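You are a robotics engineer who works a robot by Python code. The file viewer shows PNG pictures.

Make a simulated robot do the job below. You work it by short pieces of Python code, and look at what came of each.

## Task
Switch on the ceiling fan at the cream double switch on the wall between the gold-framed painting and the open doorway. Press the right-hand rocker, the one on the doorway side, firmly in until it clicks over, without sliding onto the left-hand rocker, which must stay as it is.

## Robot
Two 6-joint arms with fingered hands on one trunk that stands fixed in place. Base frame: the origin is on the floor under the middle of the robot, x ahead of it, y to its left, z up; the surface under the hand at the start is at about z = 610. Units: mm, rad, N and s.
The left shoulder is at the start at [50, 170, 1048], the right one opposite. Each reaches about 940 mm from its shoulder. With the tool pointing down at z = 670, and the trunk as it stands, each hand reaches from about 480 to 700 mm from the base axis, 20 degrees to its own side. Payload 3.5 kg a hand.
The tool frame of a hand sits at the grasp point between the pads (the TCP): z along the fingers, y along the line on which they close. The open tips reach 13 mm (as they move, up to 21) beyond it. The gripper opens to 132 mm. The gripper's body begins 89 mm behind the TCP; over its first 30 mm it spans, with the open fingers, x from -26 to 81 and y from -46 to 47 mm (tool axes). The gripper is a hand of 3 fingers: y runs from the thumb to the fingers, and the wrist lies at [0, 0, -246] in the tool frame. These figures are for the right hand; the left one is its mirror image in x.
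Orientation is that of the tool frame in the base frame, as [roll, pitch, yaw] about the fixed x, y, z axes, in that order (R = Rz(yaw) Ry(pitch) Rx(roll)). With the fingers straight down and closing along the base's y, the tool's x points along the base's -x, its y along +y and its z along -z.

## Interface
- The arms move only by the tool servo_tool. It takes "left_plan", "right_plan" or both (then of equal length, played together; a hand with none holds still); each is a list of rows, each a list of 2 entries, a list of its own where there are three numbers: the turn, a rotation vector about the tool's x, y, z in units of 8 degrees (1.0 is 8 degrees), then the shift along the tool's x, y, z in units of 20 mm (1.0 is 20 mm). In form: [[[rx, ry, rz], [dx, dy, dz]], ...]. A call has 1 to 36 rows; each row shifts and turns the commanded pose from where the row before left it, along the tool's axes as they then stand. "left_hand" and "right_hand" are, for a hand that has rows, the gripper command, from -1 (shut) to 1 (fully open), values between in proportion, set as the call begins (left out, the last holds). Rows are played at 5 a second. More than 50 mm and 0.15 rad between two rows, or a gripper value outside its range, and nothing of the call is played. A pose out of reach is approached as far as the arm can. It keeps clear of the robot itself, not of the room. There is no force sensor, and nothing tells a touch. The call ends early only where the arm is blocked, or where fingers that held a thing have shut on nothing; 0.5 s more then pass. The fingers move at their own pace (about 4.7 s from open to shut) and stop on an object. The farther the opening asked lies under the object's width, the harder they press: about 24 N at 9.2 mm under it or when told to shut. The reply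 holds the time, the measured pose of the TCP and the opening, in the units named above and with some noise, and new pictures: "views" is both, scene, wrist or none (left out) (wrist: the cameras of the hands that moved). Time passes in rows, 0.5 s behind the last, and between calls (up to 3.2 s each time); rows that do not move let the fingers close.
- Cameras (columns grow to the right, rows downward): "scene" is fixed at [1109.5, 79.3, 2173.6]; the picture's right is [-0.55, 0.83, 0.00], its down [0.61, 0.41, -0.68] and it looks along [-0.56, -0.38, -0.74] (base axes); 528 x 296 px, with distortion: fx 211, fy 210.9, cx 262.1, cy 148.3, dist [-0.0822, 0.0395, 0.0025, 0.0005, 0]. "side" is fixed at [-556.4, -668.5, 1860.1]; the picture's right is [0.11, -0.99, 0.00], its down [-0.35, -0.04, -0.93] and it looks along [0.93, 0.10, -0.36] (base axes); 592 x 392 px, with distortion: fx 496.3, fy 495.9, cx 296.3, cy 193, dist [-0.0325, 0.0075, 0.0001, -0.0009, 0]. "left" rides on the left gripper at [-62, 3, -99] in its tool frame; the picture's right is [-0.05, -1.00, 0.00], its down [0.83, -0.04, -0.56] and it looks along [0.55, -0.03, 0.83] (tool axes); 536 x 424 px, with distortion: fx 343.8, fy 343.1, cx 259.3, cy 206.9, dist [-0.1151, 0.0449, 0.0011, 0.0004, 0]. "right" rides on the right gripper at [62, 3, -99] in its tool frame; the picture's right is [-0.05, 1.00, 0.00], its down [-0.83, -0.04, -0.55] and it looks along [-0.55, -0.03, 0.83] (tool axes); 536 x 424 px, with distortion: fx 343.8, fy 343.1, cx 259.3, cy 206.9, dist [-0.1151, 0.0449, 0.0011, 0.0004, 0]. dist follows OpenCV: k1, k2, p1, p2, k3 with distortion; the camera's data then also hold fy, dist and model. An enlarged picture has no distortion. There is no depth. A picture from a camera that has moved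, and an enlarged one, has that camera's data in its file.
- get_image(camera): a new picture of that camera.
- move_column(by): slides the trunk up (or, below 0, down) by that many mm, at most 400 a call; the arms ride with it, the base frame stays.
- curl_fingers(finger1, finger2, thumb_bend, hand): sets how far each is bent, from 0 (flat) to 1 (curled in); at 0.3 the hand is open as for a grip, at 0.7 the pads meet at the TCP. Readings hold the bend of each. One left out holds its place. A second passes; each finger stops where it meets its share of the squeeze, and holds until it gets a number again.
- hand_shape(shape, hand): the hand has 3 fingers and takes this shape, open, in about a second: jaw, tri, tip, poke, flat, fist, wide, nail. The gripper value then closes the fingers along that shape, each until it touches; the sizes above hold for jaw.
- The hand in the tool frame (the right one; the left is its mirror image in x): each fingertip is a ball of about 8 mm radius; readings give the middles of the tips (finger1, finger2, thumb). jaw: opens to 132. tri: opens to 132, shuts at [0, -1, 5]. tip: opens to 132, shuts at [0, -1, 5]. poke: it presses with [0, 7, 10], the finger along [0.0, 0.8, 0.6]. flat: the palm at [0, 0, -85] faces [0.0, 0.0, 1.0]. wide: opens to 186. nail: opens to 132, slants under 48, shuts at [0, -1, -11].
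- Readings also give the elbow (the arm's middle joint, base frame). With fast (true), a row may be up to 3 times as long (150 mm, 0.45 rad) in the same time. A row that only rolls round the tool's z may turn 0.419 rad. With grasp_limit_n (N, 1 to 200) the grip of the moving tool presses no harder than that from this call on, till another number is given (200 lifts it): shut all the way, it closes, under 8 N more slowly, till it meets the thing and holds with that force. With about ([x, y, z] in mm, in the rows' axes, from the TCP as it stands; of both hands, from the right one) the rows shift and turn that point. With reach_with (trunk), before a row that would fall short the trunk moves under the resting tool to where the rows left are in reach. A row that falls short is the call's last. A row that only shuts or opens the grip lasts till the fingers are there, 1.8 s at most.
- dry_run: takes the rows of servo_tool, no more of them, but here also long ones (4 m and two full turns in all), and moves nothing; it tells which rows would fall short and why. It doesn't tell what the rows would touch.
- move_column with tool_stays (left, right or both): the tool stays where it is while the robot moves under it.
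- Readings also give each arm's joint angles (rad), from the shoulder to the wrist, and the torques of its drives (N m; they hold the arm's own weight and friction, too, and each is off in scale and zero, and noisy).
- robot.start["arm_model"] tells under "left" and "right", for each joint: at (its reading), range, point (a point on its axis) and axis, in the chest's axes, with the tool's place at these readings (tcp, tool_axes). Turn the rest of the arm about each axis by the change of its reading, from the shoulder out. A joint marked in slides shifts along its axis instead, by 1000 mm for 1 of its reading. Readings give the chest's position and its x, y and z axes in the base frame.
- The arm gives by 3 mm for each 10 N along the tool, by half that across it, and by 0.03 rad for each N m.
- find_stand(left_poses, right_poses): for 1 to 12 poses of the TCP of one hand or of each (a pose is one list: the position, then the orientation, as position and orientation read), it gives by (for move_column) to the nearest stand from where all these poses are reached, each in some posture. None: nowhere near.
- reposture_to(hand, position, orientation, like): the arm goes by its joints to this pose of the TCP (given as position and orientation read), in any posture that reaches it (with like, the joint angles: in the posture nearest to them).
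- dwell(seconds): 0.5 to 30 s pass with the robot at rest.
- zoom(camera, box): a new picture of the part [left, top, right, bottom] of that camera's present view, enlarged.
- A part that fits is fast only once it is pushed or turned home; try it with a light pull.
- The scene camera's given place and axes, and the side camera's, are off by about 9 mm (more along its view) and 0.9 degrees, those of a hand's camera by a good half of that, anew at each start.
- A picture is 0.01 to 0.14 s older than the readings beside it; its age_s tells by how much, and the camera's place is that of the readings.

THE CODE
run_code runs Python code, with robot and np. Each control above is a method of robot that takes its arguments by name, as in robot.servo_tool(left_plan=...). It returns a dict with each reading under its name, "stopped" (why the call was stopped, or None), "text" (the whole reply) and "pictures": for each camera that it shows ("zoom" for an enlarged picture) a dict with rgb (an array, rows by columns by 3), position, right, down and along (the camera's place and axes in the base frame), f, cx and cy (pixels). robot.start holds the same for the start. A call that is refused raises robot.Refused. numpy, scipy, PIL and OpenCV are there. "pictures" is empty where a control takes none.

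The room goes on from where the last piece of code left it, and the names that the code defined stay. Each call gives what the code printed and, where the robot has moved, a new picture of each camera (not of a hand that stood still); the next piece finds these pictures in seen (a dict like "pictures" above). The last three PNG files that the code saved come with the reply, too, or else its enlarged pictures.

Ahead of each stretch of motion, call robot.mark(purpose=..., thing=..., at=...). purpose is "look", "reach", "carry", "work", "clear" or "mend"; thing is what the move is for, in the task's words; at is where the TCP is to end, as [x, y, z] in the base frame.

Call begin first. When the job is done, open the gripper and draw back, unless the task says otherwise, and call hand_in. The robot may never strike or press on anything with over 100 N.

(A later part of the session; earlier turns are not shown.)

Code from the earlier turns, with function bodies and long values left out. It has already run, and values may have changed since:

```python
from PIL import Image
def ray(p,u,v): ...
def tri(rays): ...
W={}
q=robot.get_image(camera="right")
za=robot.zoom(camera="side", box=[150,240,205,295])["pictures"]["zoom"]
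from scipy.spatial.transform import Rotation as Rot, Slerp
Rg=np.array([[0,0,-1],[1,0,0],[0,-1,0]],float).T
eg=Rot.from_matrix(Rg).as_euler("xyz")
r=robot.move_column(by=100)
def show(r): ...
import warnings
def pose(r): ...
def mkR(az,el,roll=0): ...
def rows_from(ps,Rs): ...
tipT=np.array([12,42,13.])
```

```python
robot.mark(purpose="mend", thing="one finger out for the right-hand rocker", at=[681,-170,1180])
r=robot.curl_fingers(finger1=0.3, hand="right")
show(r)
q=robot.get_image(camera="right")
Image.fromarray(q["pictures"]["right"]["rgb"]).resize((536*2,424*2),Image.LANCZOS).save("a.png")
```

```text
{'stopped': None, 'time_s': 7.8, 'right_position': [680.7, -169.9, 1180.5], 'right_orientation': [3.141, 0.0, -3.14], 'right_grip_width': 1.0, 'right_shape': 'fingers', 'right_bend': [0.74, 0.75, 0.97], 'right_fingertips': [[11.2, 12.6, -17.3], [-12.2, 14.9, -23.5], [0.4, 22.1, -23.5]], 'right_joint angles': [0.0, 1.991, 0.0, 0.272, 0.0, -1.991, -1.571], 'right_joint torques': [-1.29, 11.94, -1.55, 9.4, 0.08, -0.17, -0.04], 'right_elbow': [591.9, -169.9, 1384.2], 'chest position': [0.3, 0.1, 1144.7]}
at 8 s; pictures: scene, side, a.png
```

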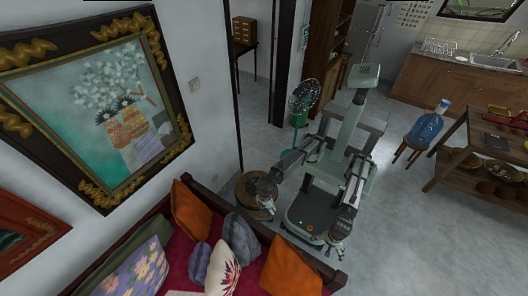

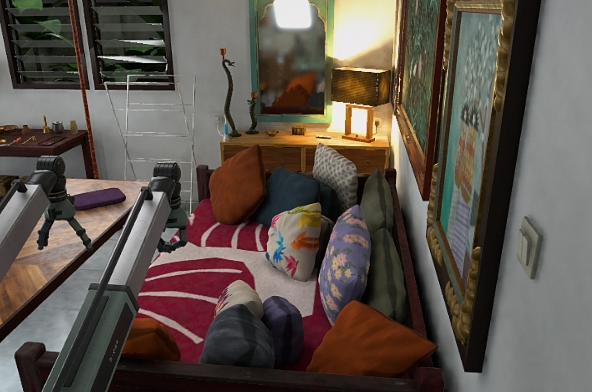

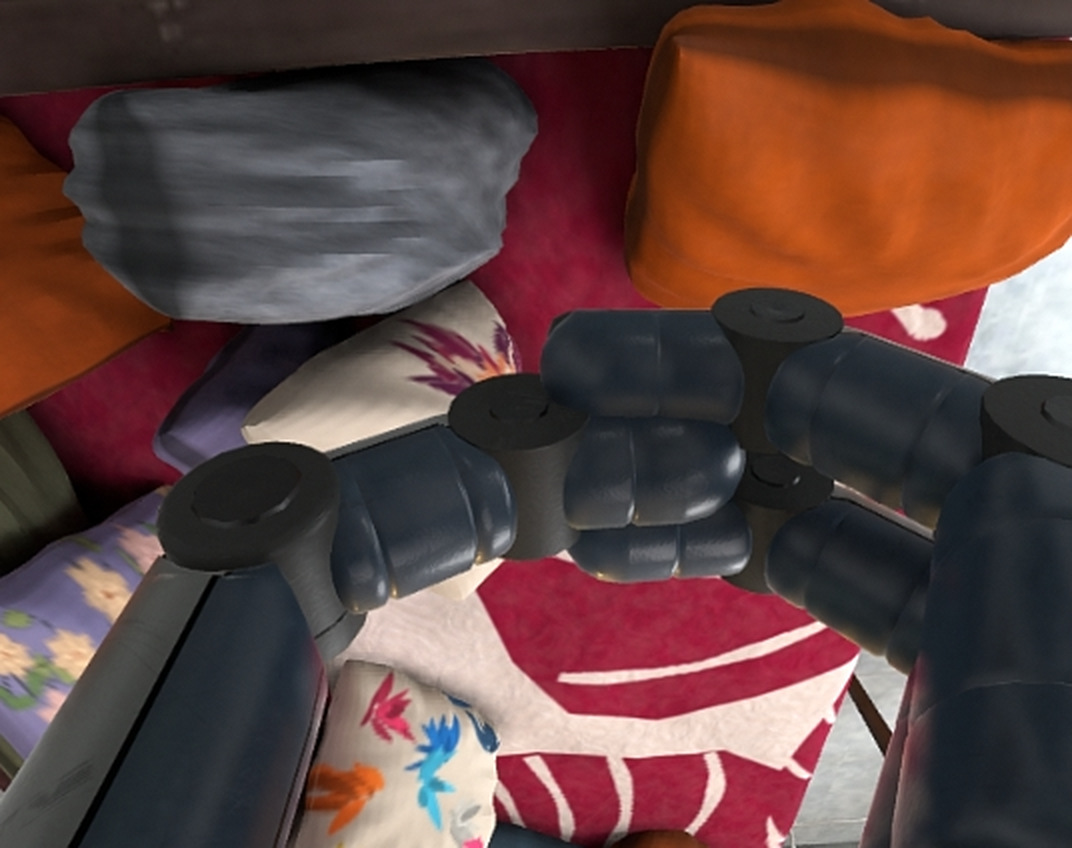

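```python
r=robot.hand_shape(shape="jaw", hand="right")
show(r)
q=robot.get_image(camera="right")
Image.fromarray(q["pictures"]["right"]["rgb"]).resize((536*2,424*2),Image.LANCZOS).save("a.png")
```

```text
{'stopped': None, 'time_s': 8.7, 'right_position': [680.7, -170.0, 1180.5], 'right_orientation': [3.141, -0.002, -3.14], 'right_grip_width': 132.1, 'right_shape': 'jaw', 'right_bend': [0.32, 0.29, 0.3], 'right_fingertips': [[11.4, 70.6, 7.8], [-11.4, 75.2, 6.4], [0.2, -73.1, 5.9]], 'right_joint angles': [0.0, 1.991, 0.0, 0.272, 0.0, -1.991, -1.571], 'right_joint torques': [-1.36, 11.86, -1.58, 9.44, 0.05, -0.18, -0.05], 'right_elbow': [591.9, -169.9, 1384.2], 'chest position': [0.3, 0.1, 1144.7]}
at 9 s; pictures: scene, right, side, a.png
```

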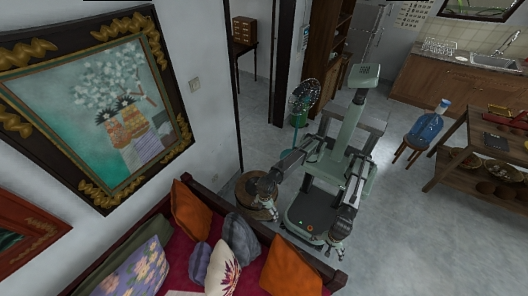

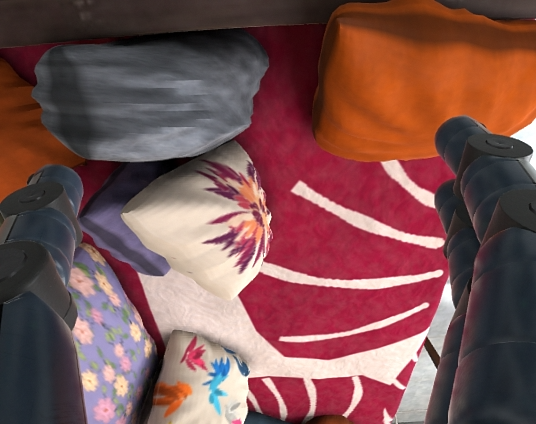

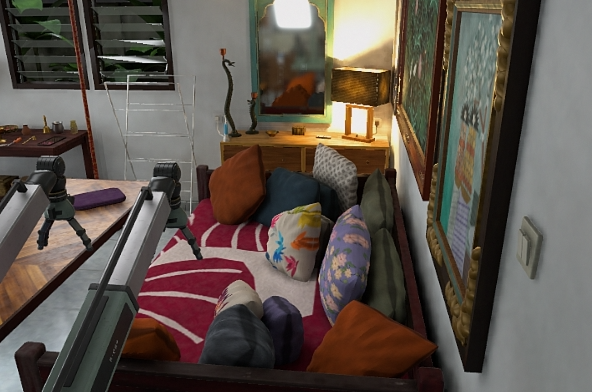

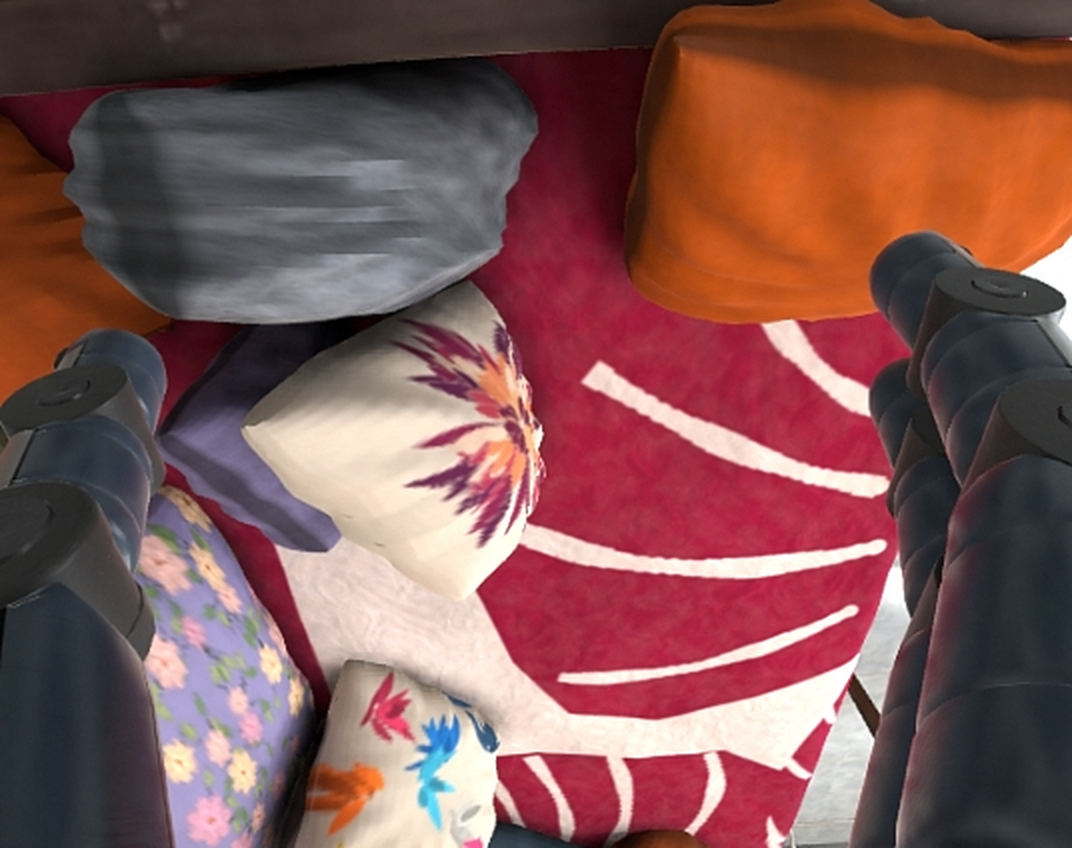

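```python
robot.mark(purpose="reach", thing="right-hand rocker of the cream double switch", at=[335,-890,1440])
r=robot.curl_fingers(finger1=1.0, finger2=1.0, thumb_bend=0.42, hand="right")
show(r)
q=robot.get_image(camera="right")
Image.fromarray(q["pictures"]["right"]["rgb"]).resize((536*2,424*2),Image.LANCZOS).save("a.png")
za=robot.zoom(camera="side", box=[150,195,215,260])["pictures"]["zoom"]
Image.fromarray(za["rgb"]).resize((592*2,393*2),Image.LANCZOS).save("b.png")
```

```text
{'stopped': None, 'time_s': 10.1, 'right_position': [680.7, -170.0, 1180.6], 'right_orientation': [3.141, 0.0, -3.14], 'right_grip_width': 57.8, 'right_shape': 'fingers', 'right_bend': [0.68, 0.64, 0.43], 'right_fingertips': [[11.8, 11.0, 6.9], [-11.7, 15.3, 9.7], [0.2, -60.9, 4.7]], 'right_joint angles': [0.0, 1.991, 0.0, 0.272, 0.0, -1.991, -1.571], 'right_joint torques': [-1.38, 11.82, -1.78, 9.43, 0.08, -0.14, -0.04], 'right_elbow': [591.9, -169.9, 1384.2], 'chest position': [0.3, 0.1, 1144.7]}
at 10 s; pictures: scene, right, side, a.png, b.png
```

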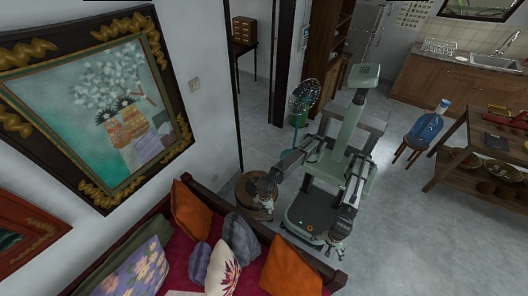

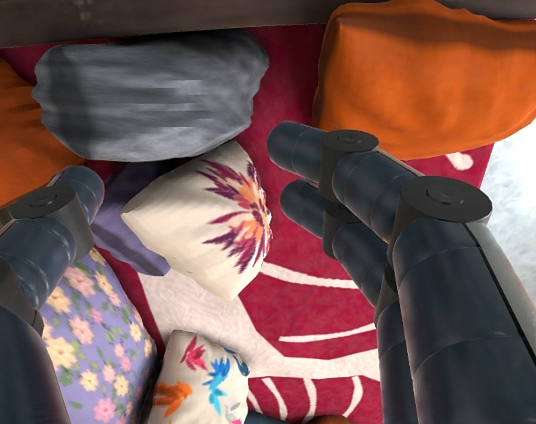

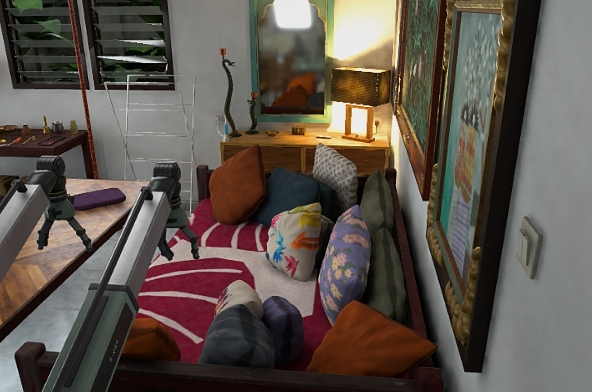

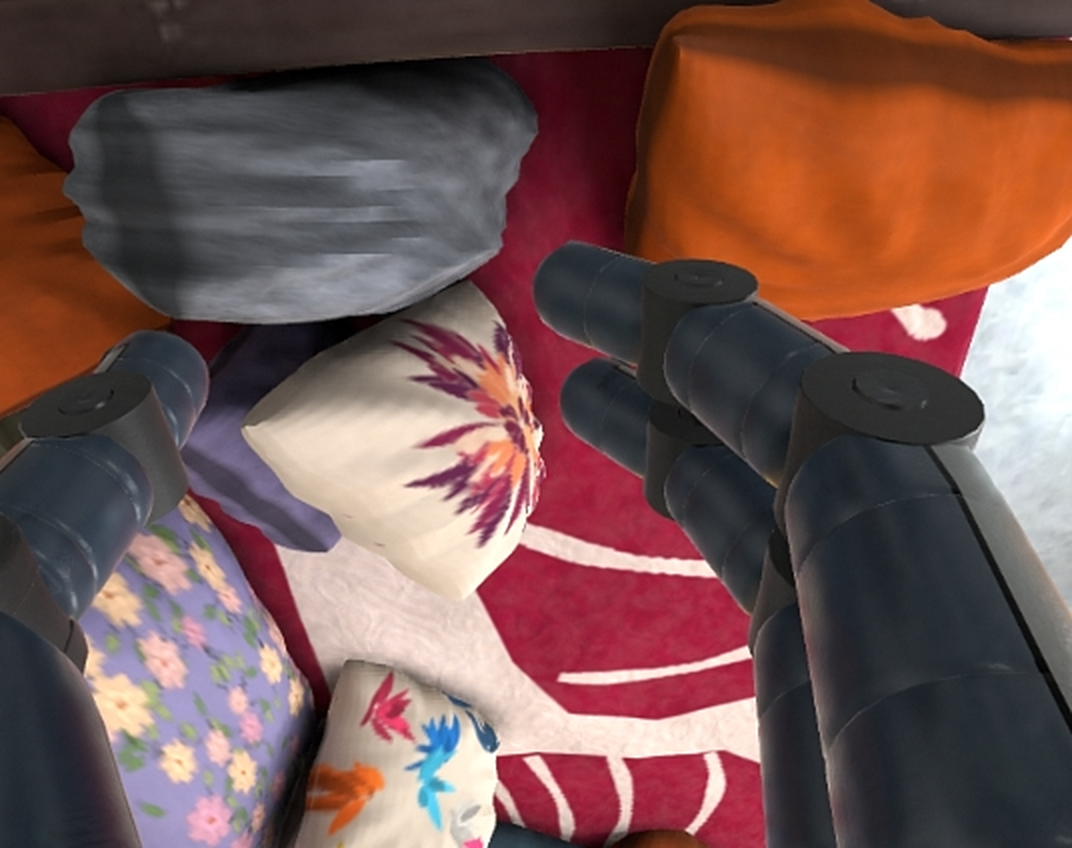

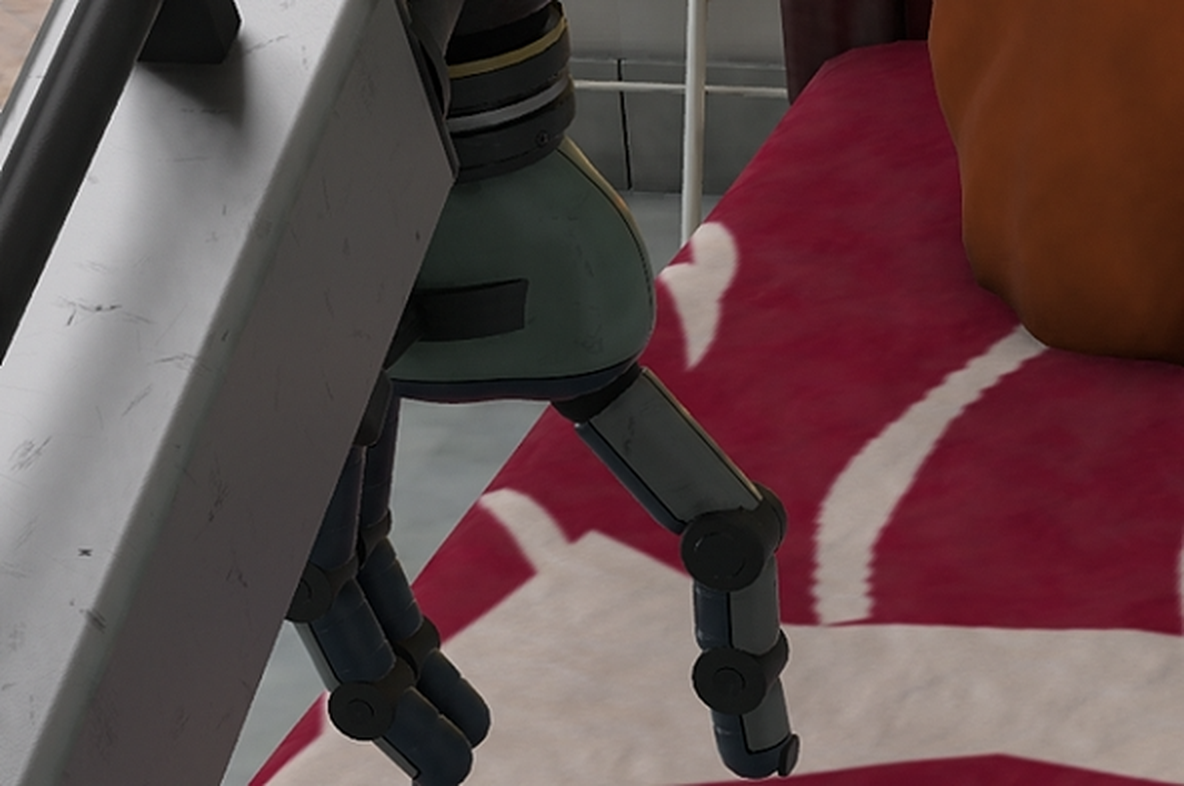

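```python
p0,R0=pose(r)
tipT=np.array(r["right_fingertips"][2])
AZ,EL=-72,7
Rg=mkR(AZ,EL)
sh=np.array([50,-170,1145.4])
pg=np.array([295,-903,1450.])-Rg@tipT
def sph(w):
    d=w-sh; L=np.linalg.norm(d); return np.array([np.arctan2(d[1],d[0]),np.arcsin(d[2]/L),L])
def cart(s): return sh+s[2]*np.array([np.cos(s[0])*np.cos(s[1]),np.sin(s[0])*np.cos(s[1]),np.sin(s[1])])
s0=sph(p0-246*R0[:,2]); s1=sph(pg-246*Rg[:,2])
print(s0,s1,pg)
def prof(n,ramp):
    v=np.minimum(1,np.minimum((np.arange(n)+.7)/ramp,(n-np.arange(n)-.3)/ramp)); return np.r_[0,np.cumsum(v)/v.sum()]
ts=prof(28,4)
ps=[p0];Rs=[R0]
for t in ts[1:]:
    R=mkR(AZ*t,-90+(EL+90)*t); ps.append(cart(s0+(s1-s0)*t)+246*R[:,2]); Rs.append(R)
rows=rows_from(ps,Rs)
print(max(np.linalg.norm(x[1])*20 for x in rows),max(np.radians(np.linalg.norm(x[0])*8) for x in rows))
print(np.array(ps)[::3].round())
ext=rows_from([pg+np.array([0,-k*22.,0]) for k in range(6)],[Rg]*6)
print(robot.dry_run(right_plan=rows+ext)["text"])
import cv2
def rayd(p,u,v):
    K=np.array([[p["f"],0,p["cx"]],[0,p.get("fy",p["f"]),p["cy"]],[0,0,1]])
    n=cv2.undistortPoints(np.array([[[u,v]]],float),K,np.array(p.get("dist",np.zeros(5)),float))[0,0]
    d=p["along"]+p["right"]*n[0]+p["down"]*n[1]
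    return np.array(p["position"],float), d/np.linalg.norm(d)
S=robot.start["pictures"]
print("painting corner",tri([rayd(S["scene"],584/3,427/3),rayd(S["side"],464,372)]))
```

```text
[-2.31159875e-04  4.19400405e-01  6.90547768e+02] [-1.12870931e+00  4.78822486e-01  5.95236346e+02] [ 351.47025585 -879.72103694 1449.62572332]
41.4127740383957 0.08640301154079107
[[ 681. -170. 1181.]
 [ 696. -208. 1181.]
 [ 720. -304. 1191.]
 [ 727. -409. 1210.]
 [ 712. -517. 1238.]
 [ 673. -622. 1274.]
 [ 611. -717. 1317.]
 [ 528. -796. 1364.]
 [ 430. -854. 1413.]
 [ 358. -878. 1447.]]
every row is in reach
right fingertips at the last pose, as now bent (base frame): [[365.0, -994.0, 1439.0], [368.0, -992.0, 1463.0], [295.0, -1013.0, 1451.0]]
painting corner (array([ 461.04110869, -972.4348173 , 1019.13916852]), [np.float64(3.6377314050470417), np.float64(3.6377314050465768)])
at 10 s; pictures: scene, side
```

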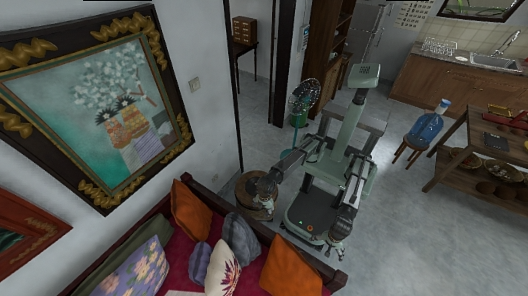

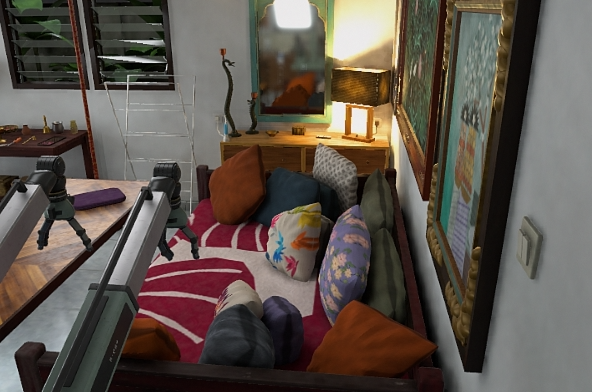

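```python
robot.mark(purpose="reach", thing="right-hand rocker of the cream double switch", at=pg.round().tolist())
r=robot.servo_tool(right_plan=rows, views="wrist")
show(r)
pc,Rc=pg.copy(),Rg.copy()
def tips(r):
    p,R=pose(r); return np.array([p+R@np.array(t) for t in r["right_fingertips"]])
print(tips(r).round(1))
Image.fromarray(r["pictures"]["right"]["rgb"]).resize((536*2,424*2),Image.LANCZOS).save("a.png")
```

```text
{'stopped': None, 'time_s': 16.6, 'right_position': [351.2, -879.1, 1449.6], 'right_orientation': [-0.027, 1.45, -1.285], 'right_grip_width': 37.3, 'right_shape': 'fingers', 'right_bend': [1.0, 1.0, 0.39], 'right_fingertips': [[12.1, -22.1, -43.8], [-12.1, -22.4, -44.2], [0.4, -45.7, 1.3]], 'right_joint angles': [1.127, 2.053, 0.0, 0.175, -0.354, -0.38, -1.258], 'right_joint torques': [-1.51, 10.31, -1.51, 10.6, -0.13, 0.76, 0.0], 'right_elbow': [238.1, -566.7, 1372.9], "right joints allow a turn about the tool's z of": [4.189, -1.745], 'chest position': [-0.3, -0.9, 1144.3]}
[[ 317.2 -845.9 1432.4]
 [ 316.  -842.8 1456.4]
 [ 308.1 -894.4 1449.5]]
at 17 s; pictures: scene, right, side, a.png
```

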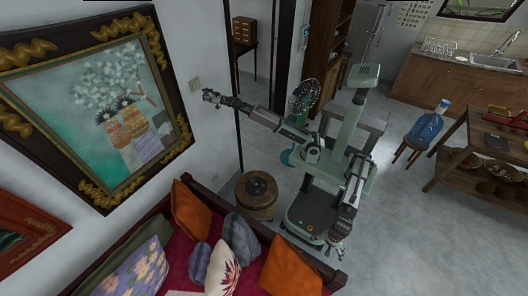

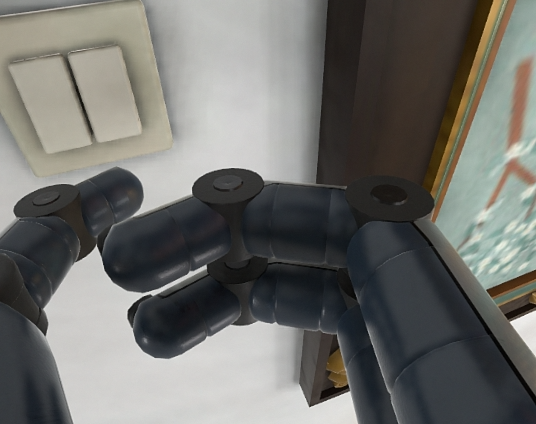

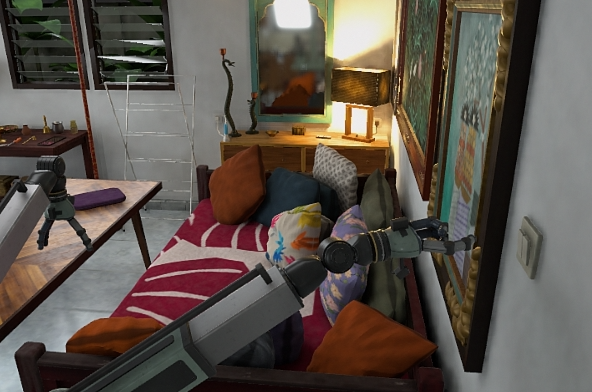

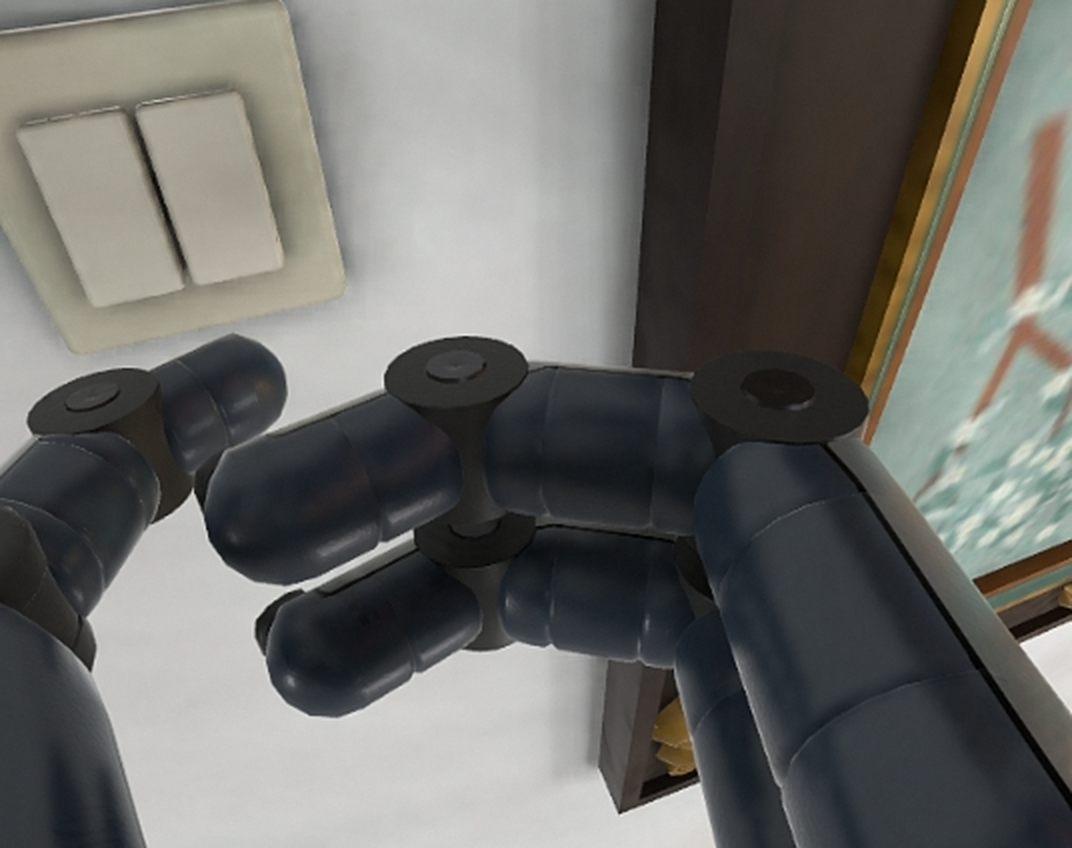

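```python
def Z(cam,box,name,s=2):
    p=robot.zoom(camera=cam, box=box)["pictures"]["zoom"]
    h,w=p["rgb"].shape[:2]
    Image.fromarray(p["rgb"]).resize((w*s,h*s),Image.LANCZOS).save(name)
    return p
h1=Z("right",[0,0,200,230],"a.png")
sd1=Z("side",[440,205,555,285],"b.png")
sc1=Z("scene",[183,74,225,106],"c.png")
r1=r
def proj(p,X):
    d=np.array(X)-p["position"]; return np.array([p["cx"]+p["f"]*(d@p["right"])/(d@p["along"]),p["cy"]+p["f"]*(d@p["down"])/(d@p["along"])])
for n,p in (("h",h1),("sd",sd1),("sc",sc1)):
    print(n,p["f"],p["cx"],p["cy"],"tip",(proj(p,tips(r)[2])*2+.5).round(),{k:(proj(p,v)*2+.5).round().tolist() for k,v in W.items()})
```

```text
h 582.4 507.3 380.0 tip [563. 748.] {'L_tl': [727.0, 425.0], 'L_tr': [579.0, 447.0], 'L_bl': [653.0, 113.0], 'L_br': [478.0, 135.0], 'R_tl': [559.0, 455.0], 'R_tr': [405.0, 479.0], 'R_bl': [458.0, 141.0], 'R_br': [269.0, 157.0], 'P_tl': [818.0, 482.0], 'P_tr': [362.0, 566.0], 'P_bl': [722.0, -38.0], 'P_br': [92.0, 9.0]}
sd 2405.6 -687.4 -58.6 tip [298. 338.] {'L_tl': [782.0, 253.0], 'L_tr': [823.0, 311.0], 'L_bl': [770.0, 472.0], 'L_br': [810.0, 532.0], 'R_tl': [826.0, 317.0], 'R_tr': [868.0, 376.0], 'R_bl': [814.0, 537.0], 'R_br': [858.0, 605.0], 'P_tl': [823.0, 138.0], 'P_tr': [968.0, 324.0], 'P_bl': [760.0, 515.0], 'P_br': [897.0, 731.0]}
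sc 1862.5 785.9 672.3 tip [562. 248.] {'L_tl': [312.0, 177.0], 'L_tr': [362.0, 150.0], 'L_bl': [335.0, 288.0], 'L_br': [384.0, 257.0], 'R_tl': [369.0, 145.0], 'R_tr': [417.0, 118.0], 'R_bl': [390.0, 253.0], 'R_br': [437.0, 225.0], 'P_tl': [251.0, 142.0], 'P_tr': [416.0, 48.0], 'P_bl': [309.0, 341.0], 'P_br': [464.0, 247.0]}
at 17 s; pictures: a.png, b.png, c.png
```

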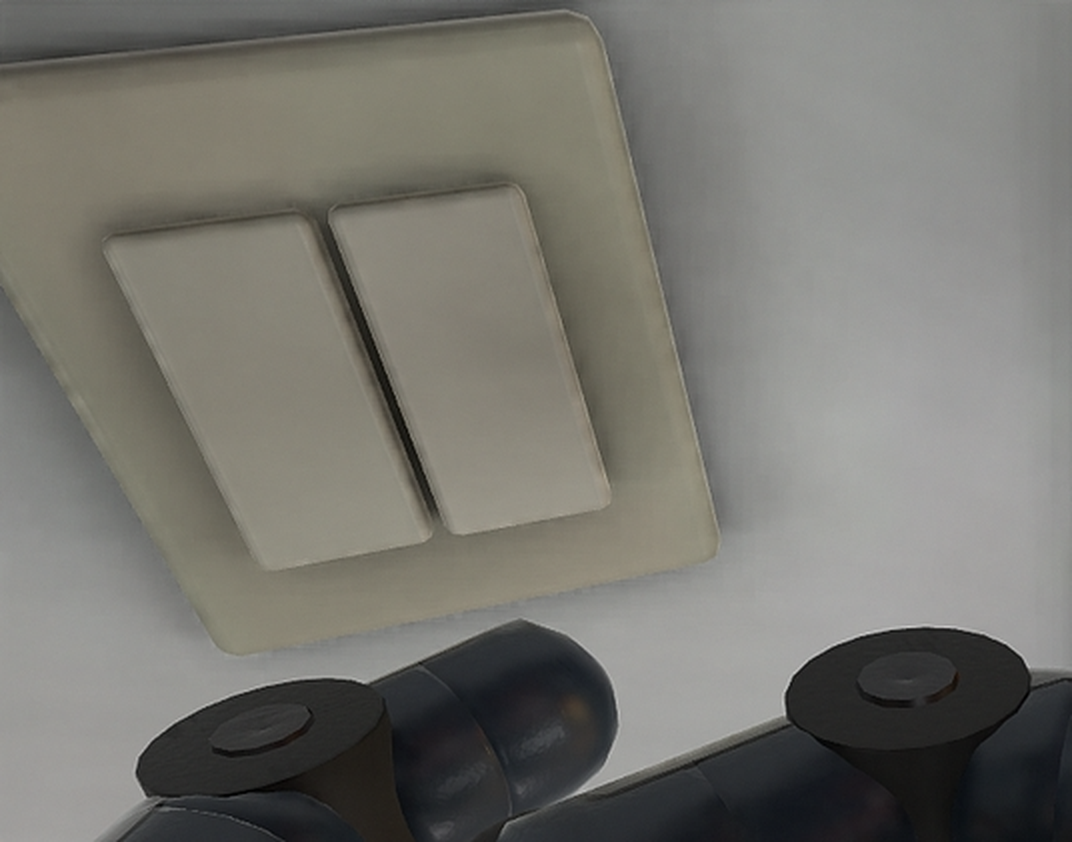

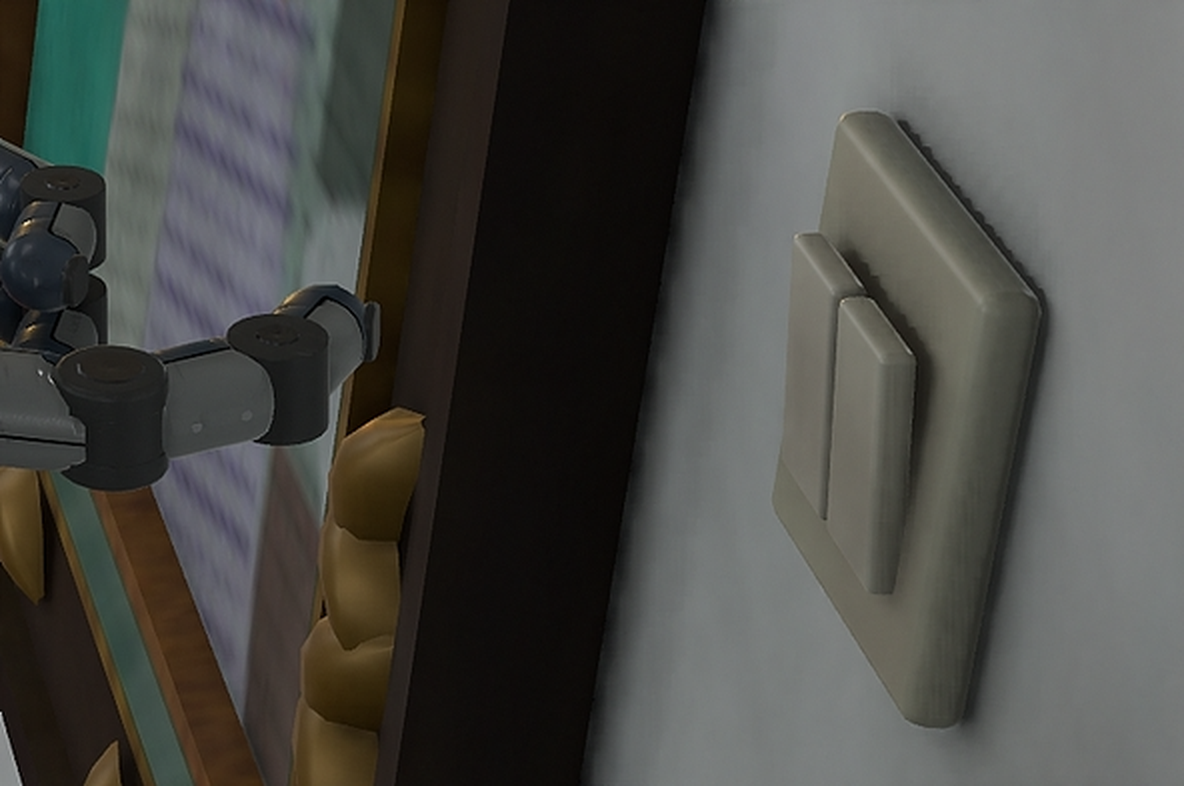

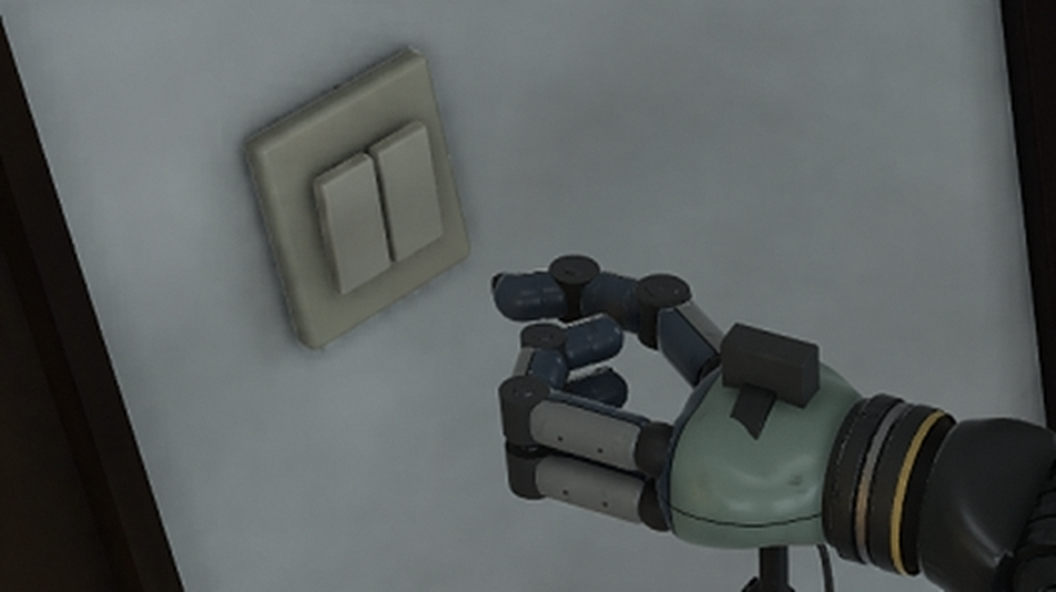

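```python
from scipy.optimize import least_squares
def r2(p,uv): return ray(p,uv[0]/2-.25,uv[1]/2-.25)
xt,e=tri([r2(sd1,(328,328)),r2(sc1,(517,297))]); off=tips(r1)[2]-xt
print("tip by fixed cams",xt.round(1),e,"offset",off.round(1))
H={"L_tl":(610,506),"L_tr":(451,536),"L_bl":(517,186),"L_br":(331,209),"R_tl":(432,540),"R_tr":(263,573),"R_bl":(303,215),"R_br":(103,240)}
def res(t): return np.concatenate([proj(h1,W[k]+t)*2+.5-np.array(v) for k,v in H.items()])
s=least_squares(res,np.zeros(3)); print("hand cam offset",s.x.round(1),s.fun.round(1))
for o in (off,s.x):
    print({k:(W[k]+o).round(1).tolist() for k in W if k[0]=="R"})
```

```text
tip by fixed cams [ 328.4 -903.1 1439.8] [np.float64(3.339732597765007), np.float64(3.3397325977652352)] offset [-20.3   8.7   9.7]
hand cam offset [-21.1  12.7   4.6] [ 4.2 -0.1  4.  -4.7  0.3  0.7 -5.5  4.   0.9 -0.   3.5 -5.   1.   4.4
 -6.3 -0.5]
{'R_tl': [286.8, -981.4, 1469.6], 'R_tr': [262.5, -981.6, 1469.1], 'R_bl': [286.6, -986.3, 1422.9], 'R_br': [261.5, -987.0, 1422.1]}
{'R_tl': [286.0, -977.3, 1464.6], 'R_tr': [261.8, -977.6, 1464.1], 'R_bl': [285.8, -982.3, 1417.8], 'R_br': [260.8, -982.9, 1417.1]}
at 17 s; pictures: none, as the robot has not moved
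```

```python
tipT=np.array(r["right_fingertips"][2])
def go(tip_goal,Rn,n,ramp=2):
    t0=pc+Rc@tipT; sl=Slerp([0,1],Rot.from_matrix([Rc,Rn]))
    ts=np.clip(prof(n,ramp),0,1); Rs=[sl(t).as_matrix() for t in ts]
    ps=[t0+(np.array(tip_goal)-t0)*t-R@tipT for t,R in zip(ts,Rs)]
    return rows_from(ps,Rs),ps[-1]
Rn=mkR(-85,8)
rows,pn=go([273.5,-952,1457],Rn,7)
ext=rows_from([pn+np.array([0,-k*20.,0]) for k in range(3)],[Rn]*3)
d=robot.dry_run(right_plan=rows+ext)["text"]; print(d)
if d.startswith("every"):
    robot.mark(purpose="reach", thing="right-hand rocker of the cream double switch", at=pn.round().tolist())
    r=robot.servo_tool(right_plan=rows); pc,Rc=pn,Rn
    show(r); print(tips(r).round(1))
    rr2=r
    h2=Z("right",[0,40,260,290],"a.png")
    sd2=Z("side",[480,205,555,285],"b.png")
    sc2=Z("scene",[183,74,215,100],"c.png")
    for n,p in (("h",h2),("sd",sd2),("sc",sc2)):
        print(n,"tip",(proj(p,tips(r)[2]-(0 if n=="h" else off))*2+.5).round())
```

```text
every row is in reach
right fingertips at the last pose, as now bent (base frame): [[293.0, -946.0, 1439.0], [293.0, -943.0, 1463.0], [273.0, -991.0, 1458.0]]
{'stopped': None, 'time_s': 18.4, 'right_position': [318.9, -946.7, 1457.8], 'right_orientation': [-0.001, 1.435, -1.481], 'right_grip_width': 37.3, 'right_shape': 'fingers', 'right_bend': [1.0, 1.0, 0.39], 'right_fingertips': [[12.1, -22.1, -43.8], [-12.1, -22.4, -44.2], [0.4, -45.7, 1.3]], 'right_joint angles': [1.134, 2.016, 0.0, 0.23, -0.88, -0.452, -0.792], 'right_joint torques': [-1.3, 11.45, -1.56, 9.85, -0.36, 0.43, -0.02], 'right_elbow': [260.1, -619.0, 1381.9], "right joints allow a turn about the tool's z of": [3.665, -2.269], 'chest position': [-0.3, -1.0, 1144.3]}
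[[ 293.1 -907.1 1439.9]
 [ 292.5 -903.5 1463.8]
 [ 273.5 -952.2 1457.6]]
h tip [526. 551.]
sd tip [480. 397.]
sc tip [554. 223.]
at 18 s; pictures: scene, right, side, a.png, b.png, c.png
```

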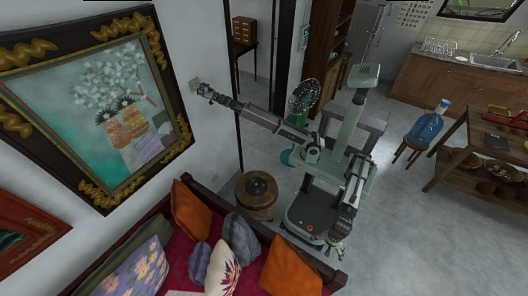

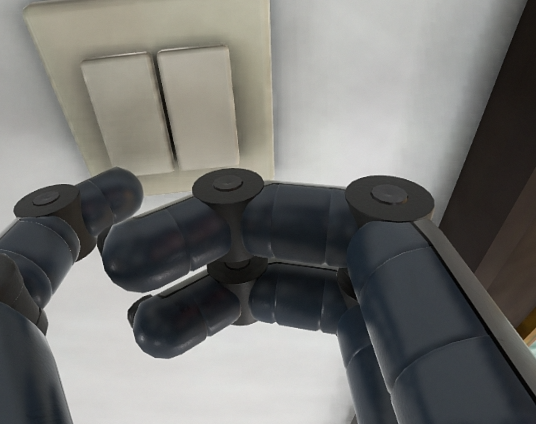

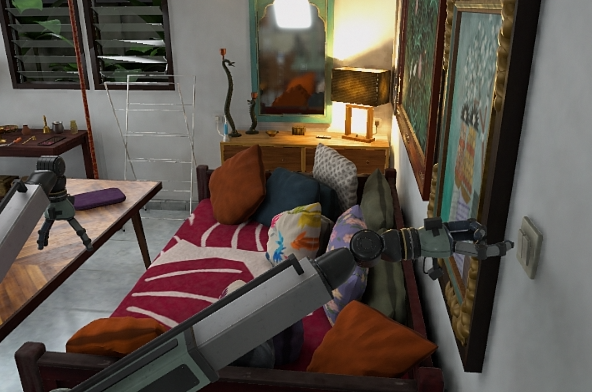

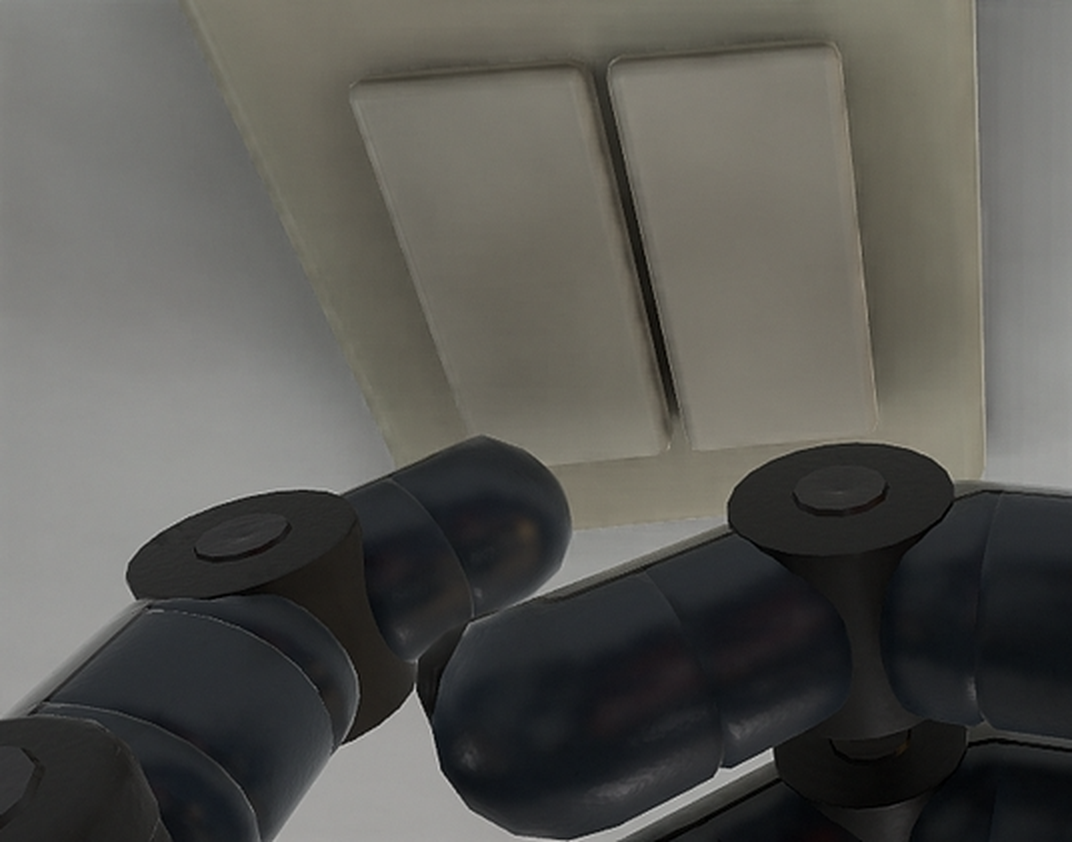

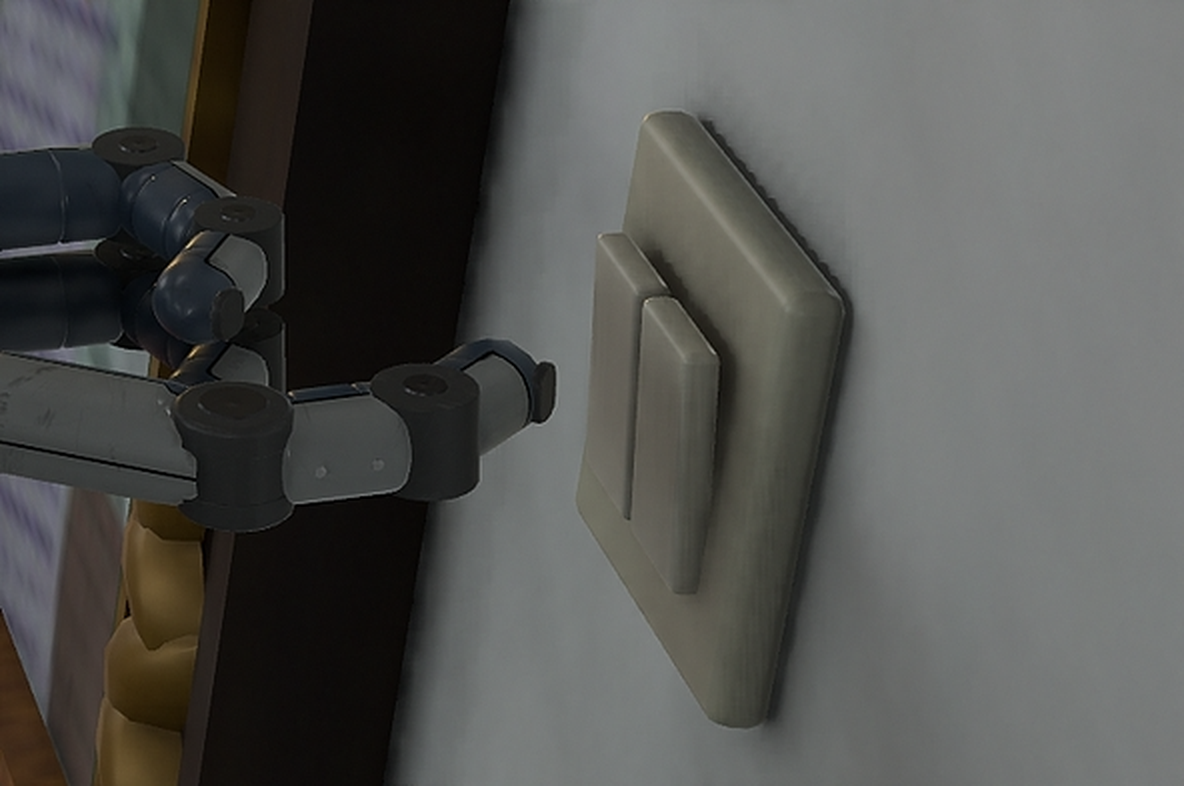

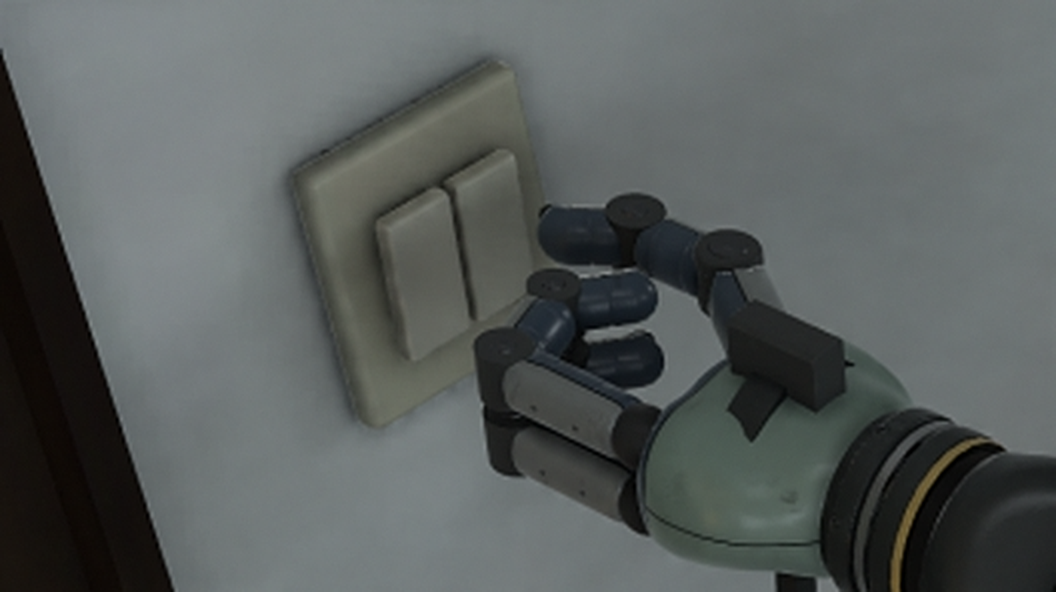

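```python
xt,e=tri([r2(sd2,(493,387)),r2(sc2,(566,234))])
xn,e2=tri([r2(sd2,(552,390)),r2(sc2,(543,218))])
Rtop=(W["R_tl"]+W["R_tr"])/2; Rbot=(W["R_bl"]+W["R_br"])/2
print("tip-rockertop",(xt-Rtop).round(1),np.round(e,1),"nail",(xn-Rtop).round(1),np.round(e2,1),"bot",(Rbot-Rtop).round(1))
H2={"L_tl":(879,433),"L_tr":(691,451),"L_bl":(836,45),"L_br":(608,64),"R_tl":(670,453),"R_bl":(583,67),"R_br":(350,87)}
def res2(t): return np.concatenate([proj(h2,W[k]+t)*2+.5-np.array(v) for k,v in H2.items()])
s=least_squares(res2,np.zeros(3)); print("hand cam offset",s.x.round(1),s.fun.round(1))
print("hand: tip-rockertop",(tips(r)[2]-Rtop-s.x).round(1))
o,d=r2(h2,(490,525)); tv=o+d*np.linalg.norm(tips(r)[2]-o); print("hand visual tip-rockertop",(tv-Rtop-s.x).round(1))
```

```text
tip-rockertop [ -1.7  29.7 -12.3] [3.8 3.8] nail [ -3.1  19.3 -11.3] [3.4 3.4] bot [ -0.6  -5.1 -46.9]
hand cam offset [-20.8  12.5   3.6] [ 1.9 -1.2  5.9 -6.8  2.   1.6 -1.6  2.8  1.1 -1.  -2.4  6.3 -5.2 -3.4]
hand: tip-rockertop [-0.6 25.5 -5.7]
hand visual tip-rockertop [-3.7 24.4 -8.9]
at 18 s; pictures: none, as the robot has not moved
```

```python
steps=np.cumsum([0,7,7,4,3,2,2.])
ps=[pc+np.array([0,-k,0.7*min(1,k/14)]) for k in steps]
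robot.mark(purpose="work", thing="right-hand rocker of the cream double switch", at=ps[-1].round().tolist())
r=robot.servo_tool(right_plan=rows_from(ps,[Rc]*len(ps))); pc=ps[-1]
show(r); print(pc.round(1),tips(r).round(1))
h3=Z("right",[20,30,280,280],"a.png")
sd3=Z("side",[480,205,555,285],"b.png")
sc3=Z("scene",[183,74,215,100],"c.png")
```

```text
{'stopped': None, 'time_s': 20.2, 'right_position': [318.9, -970.6, 1457.5], 'right_orientation': [-0.003, 1.435, -1.487], 'right_grip_width': 31.6, 'right_shape': 'fingers', 'right_bend': [1.0, 1.0, 0.42], 'right_fingertips': [[12.1, -22.1, -43.8], [-12.1, -22.4, -44.2], [-0.3, -41.3, -2.9]], 'right_joint angles': [1.152, 2.002, 0.0, 0.251, -0.885, -0.435, -0.782], 'right_joint torques': [-0.87, 12.1, -1.47, 11.37, -0.07, 0.6, -0.04], 'right_elbow': [259.0, -643.7, 1384.0], "right joints allow a turn about the tool's z of": [3.665, -2.269], 'chest position': [-0.4, -0.8, 1144.3]}
[ 318.9 -971.7 1457.9] [[ 293.3 -930.9 1439.6]
 [ 292.6 -927.3 1463.5]
 [ 277.5 -971.3 1457.4]]
at 23 s; pictures: scene, right, side, a.png, b.png, c.png
```

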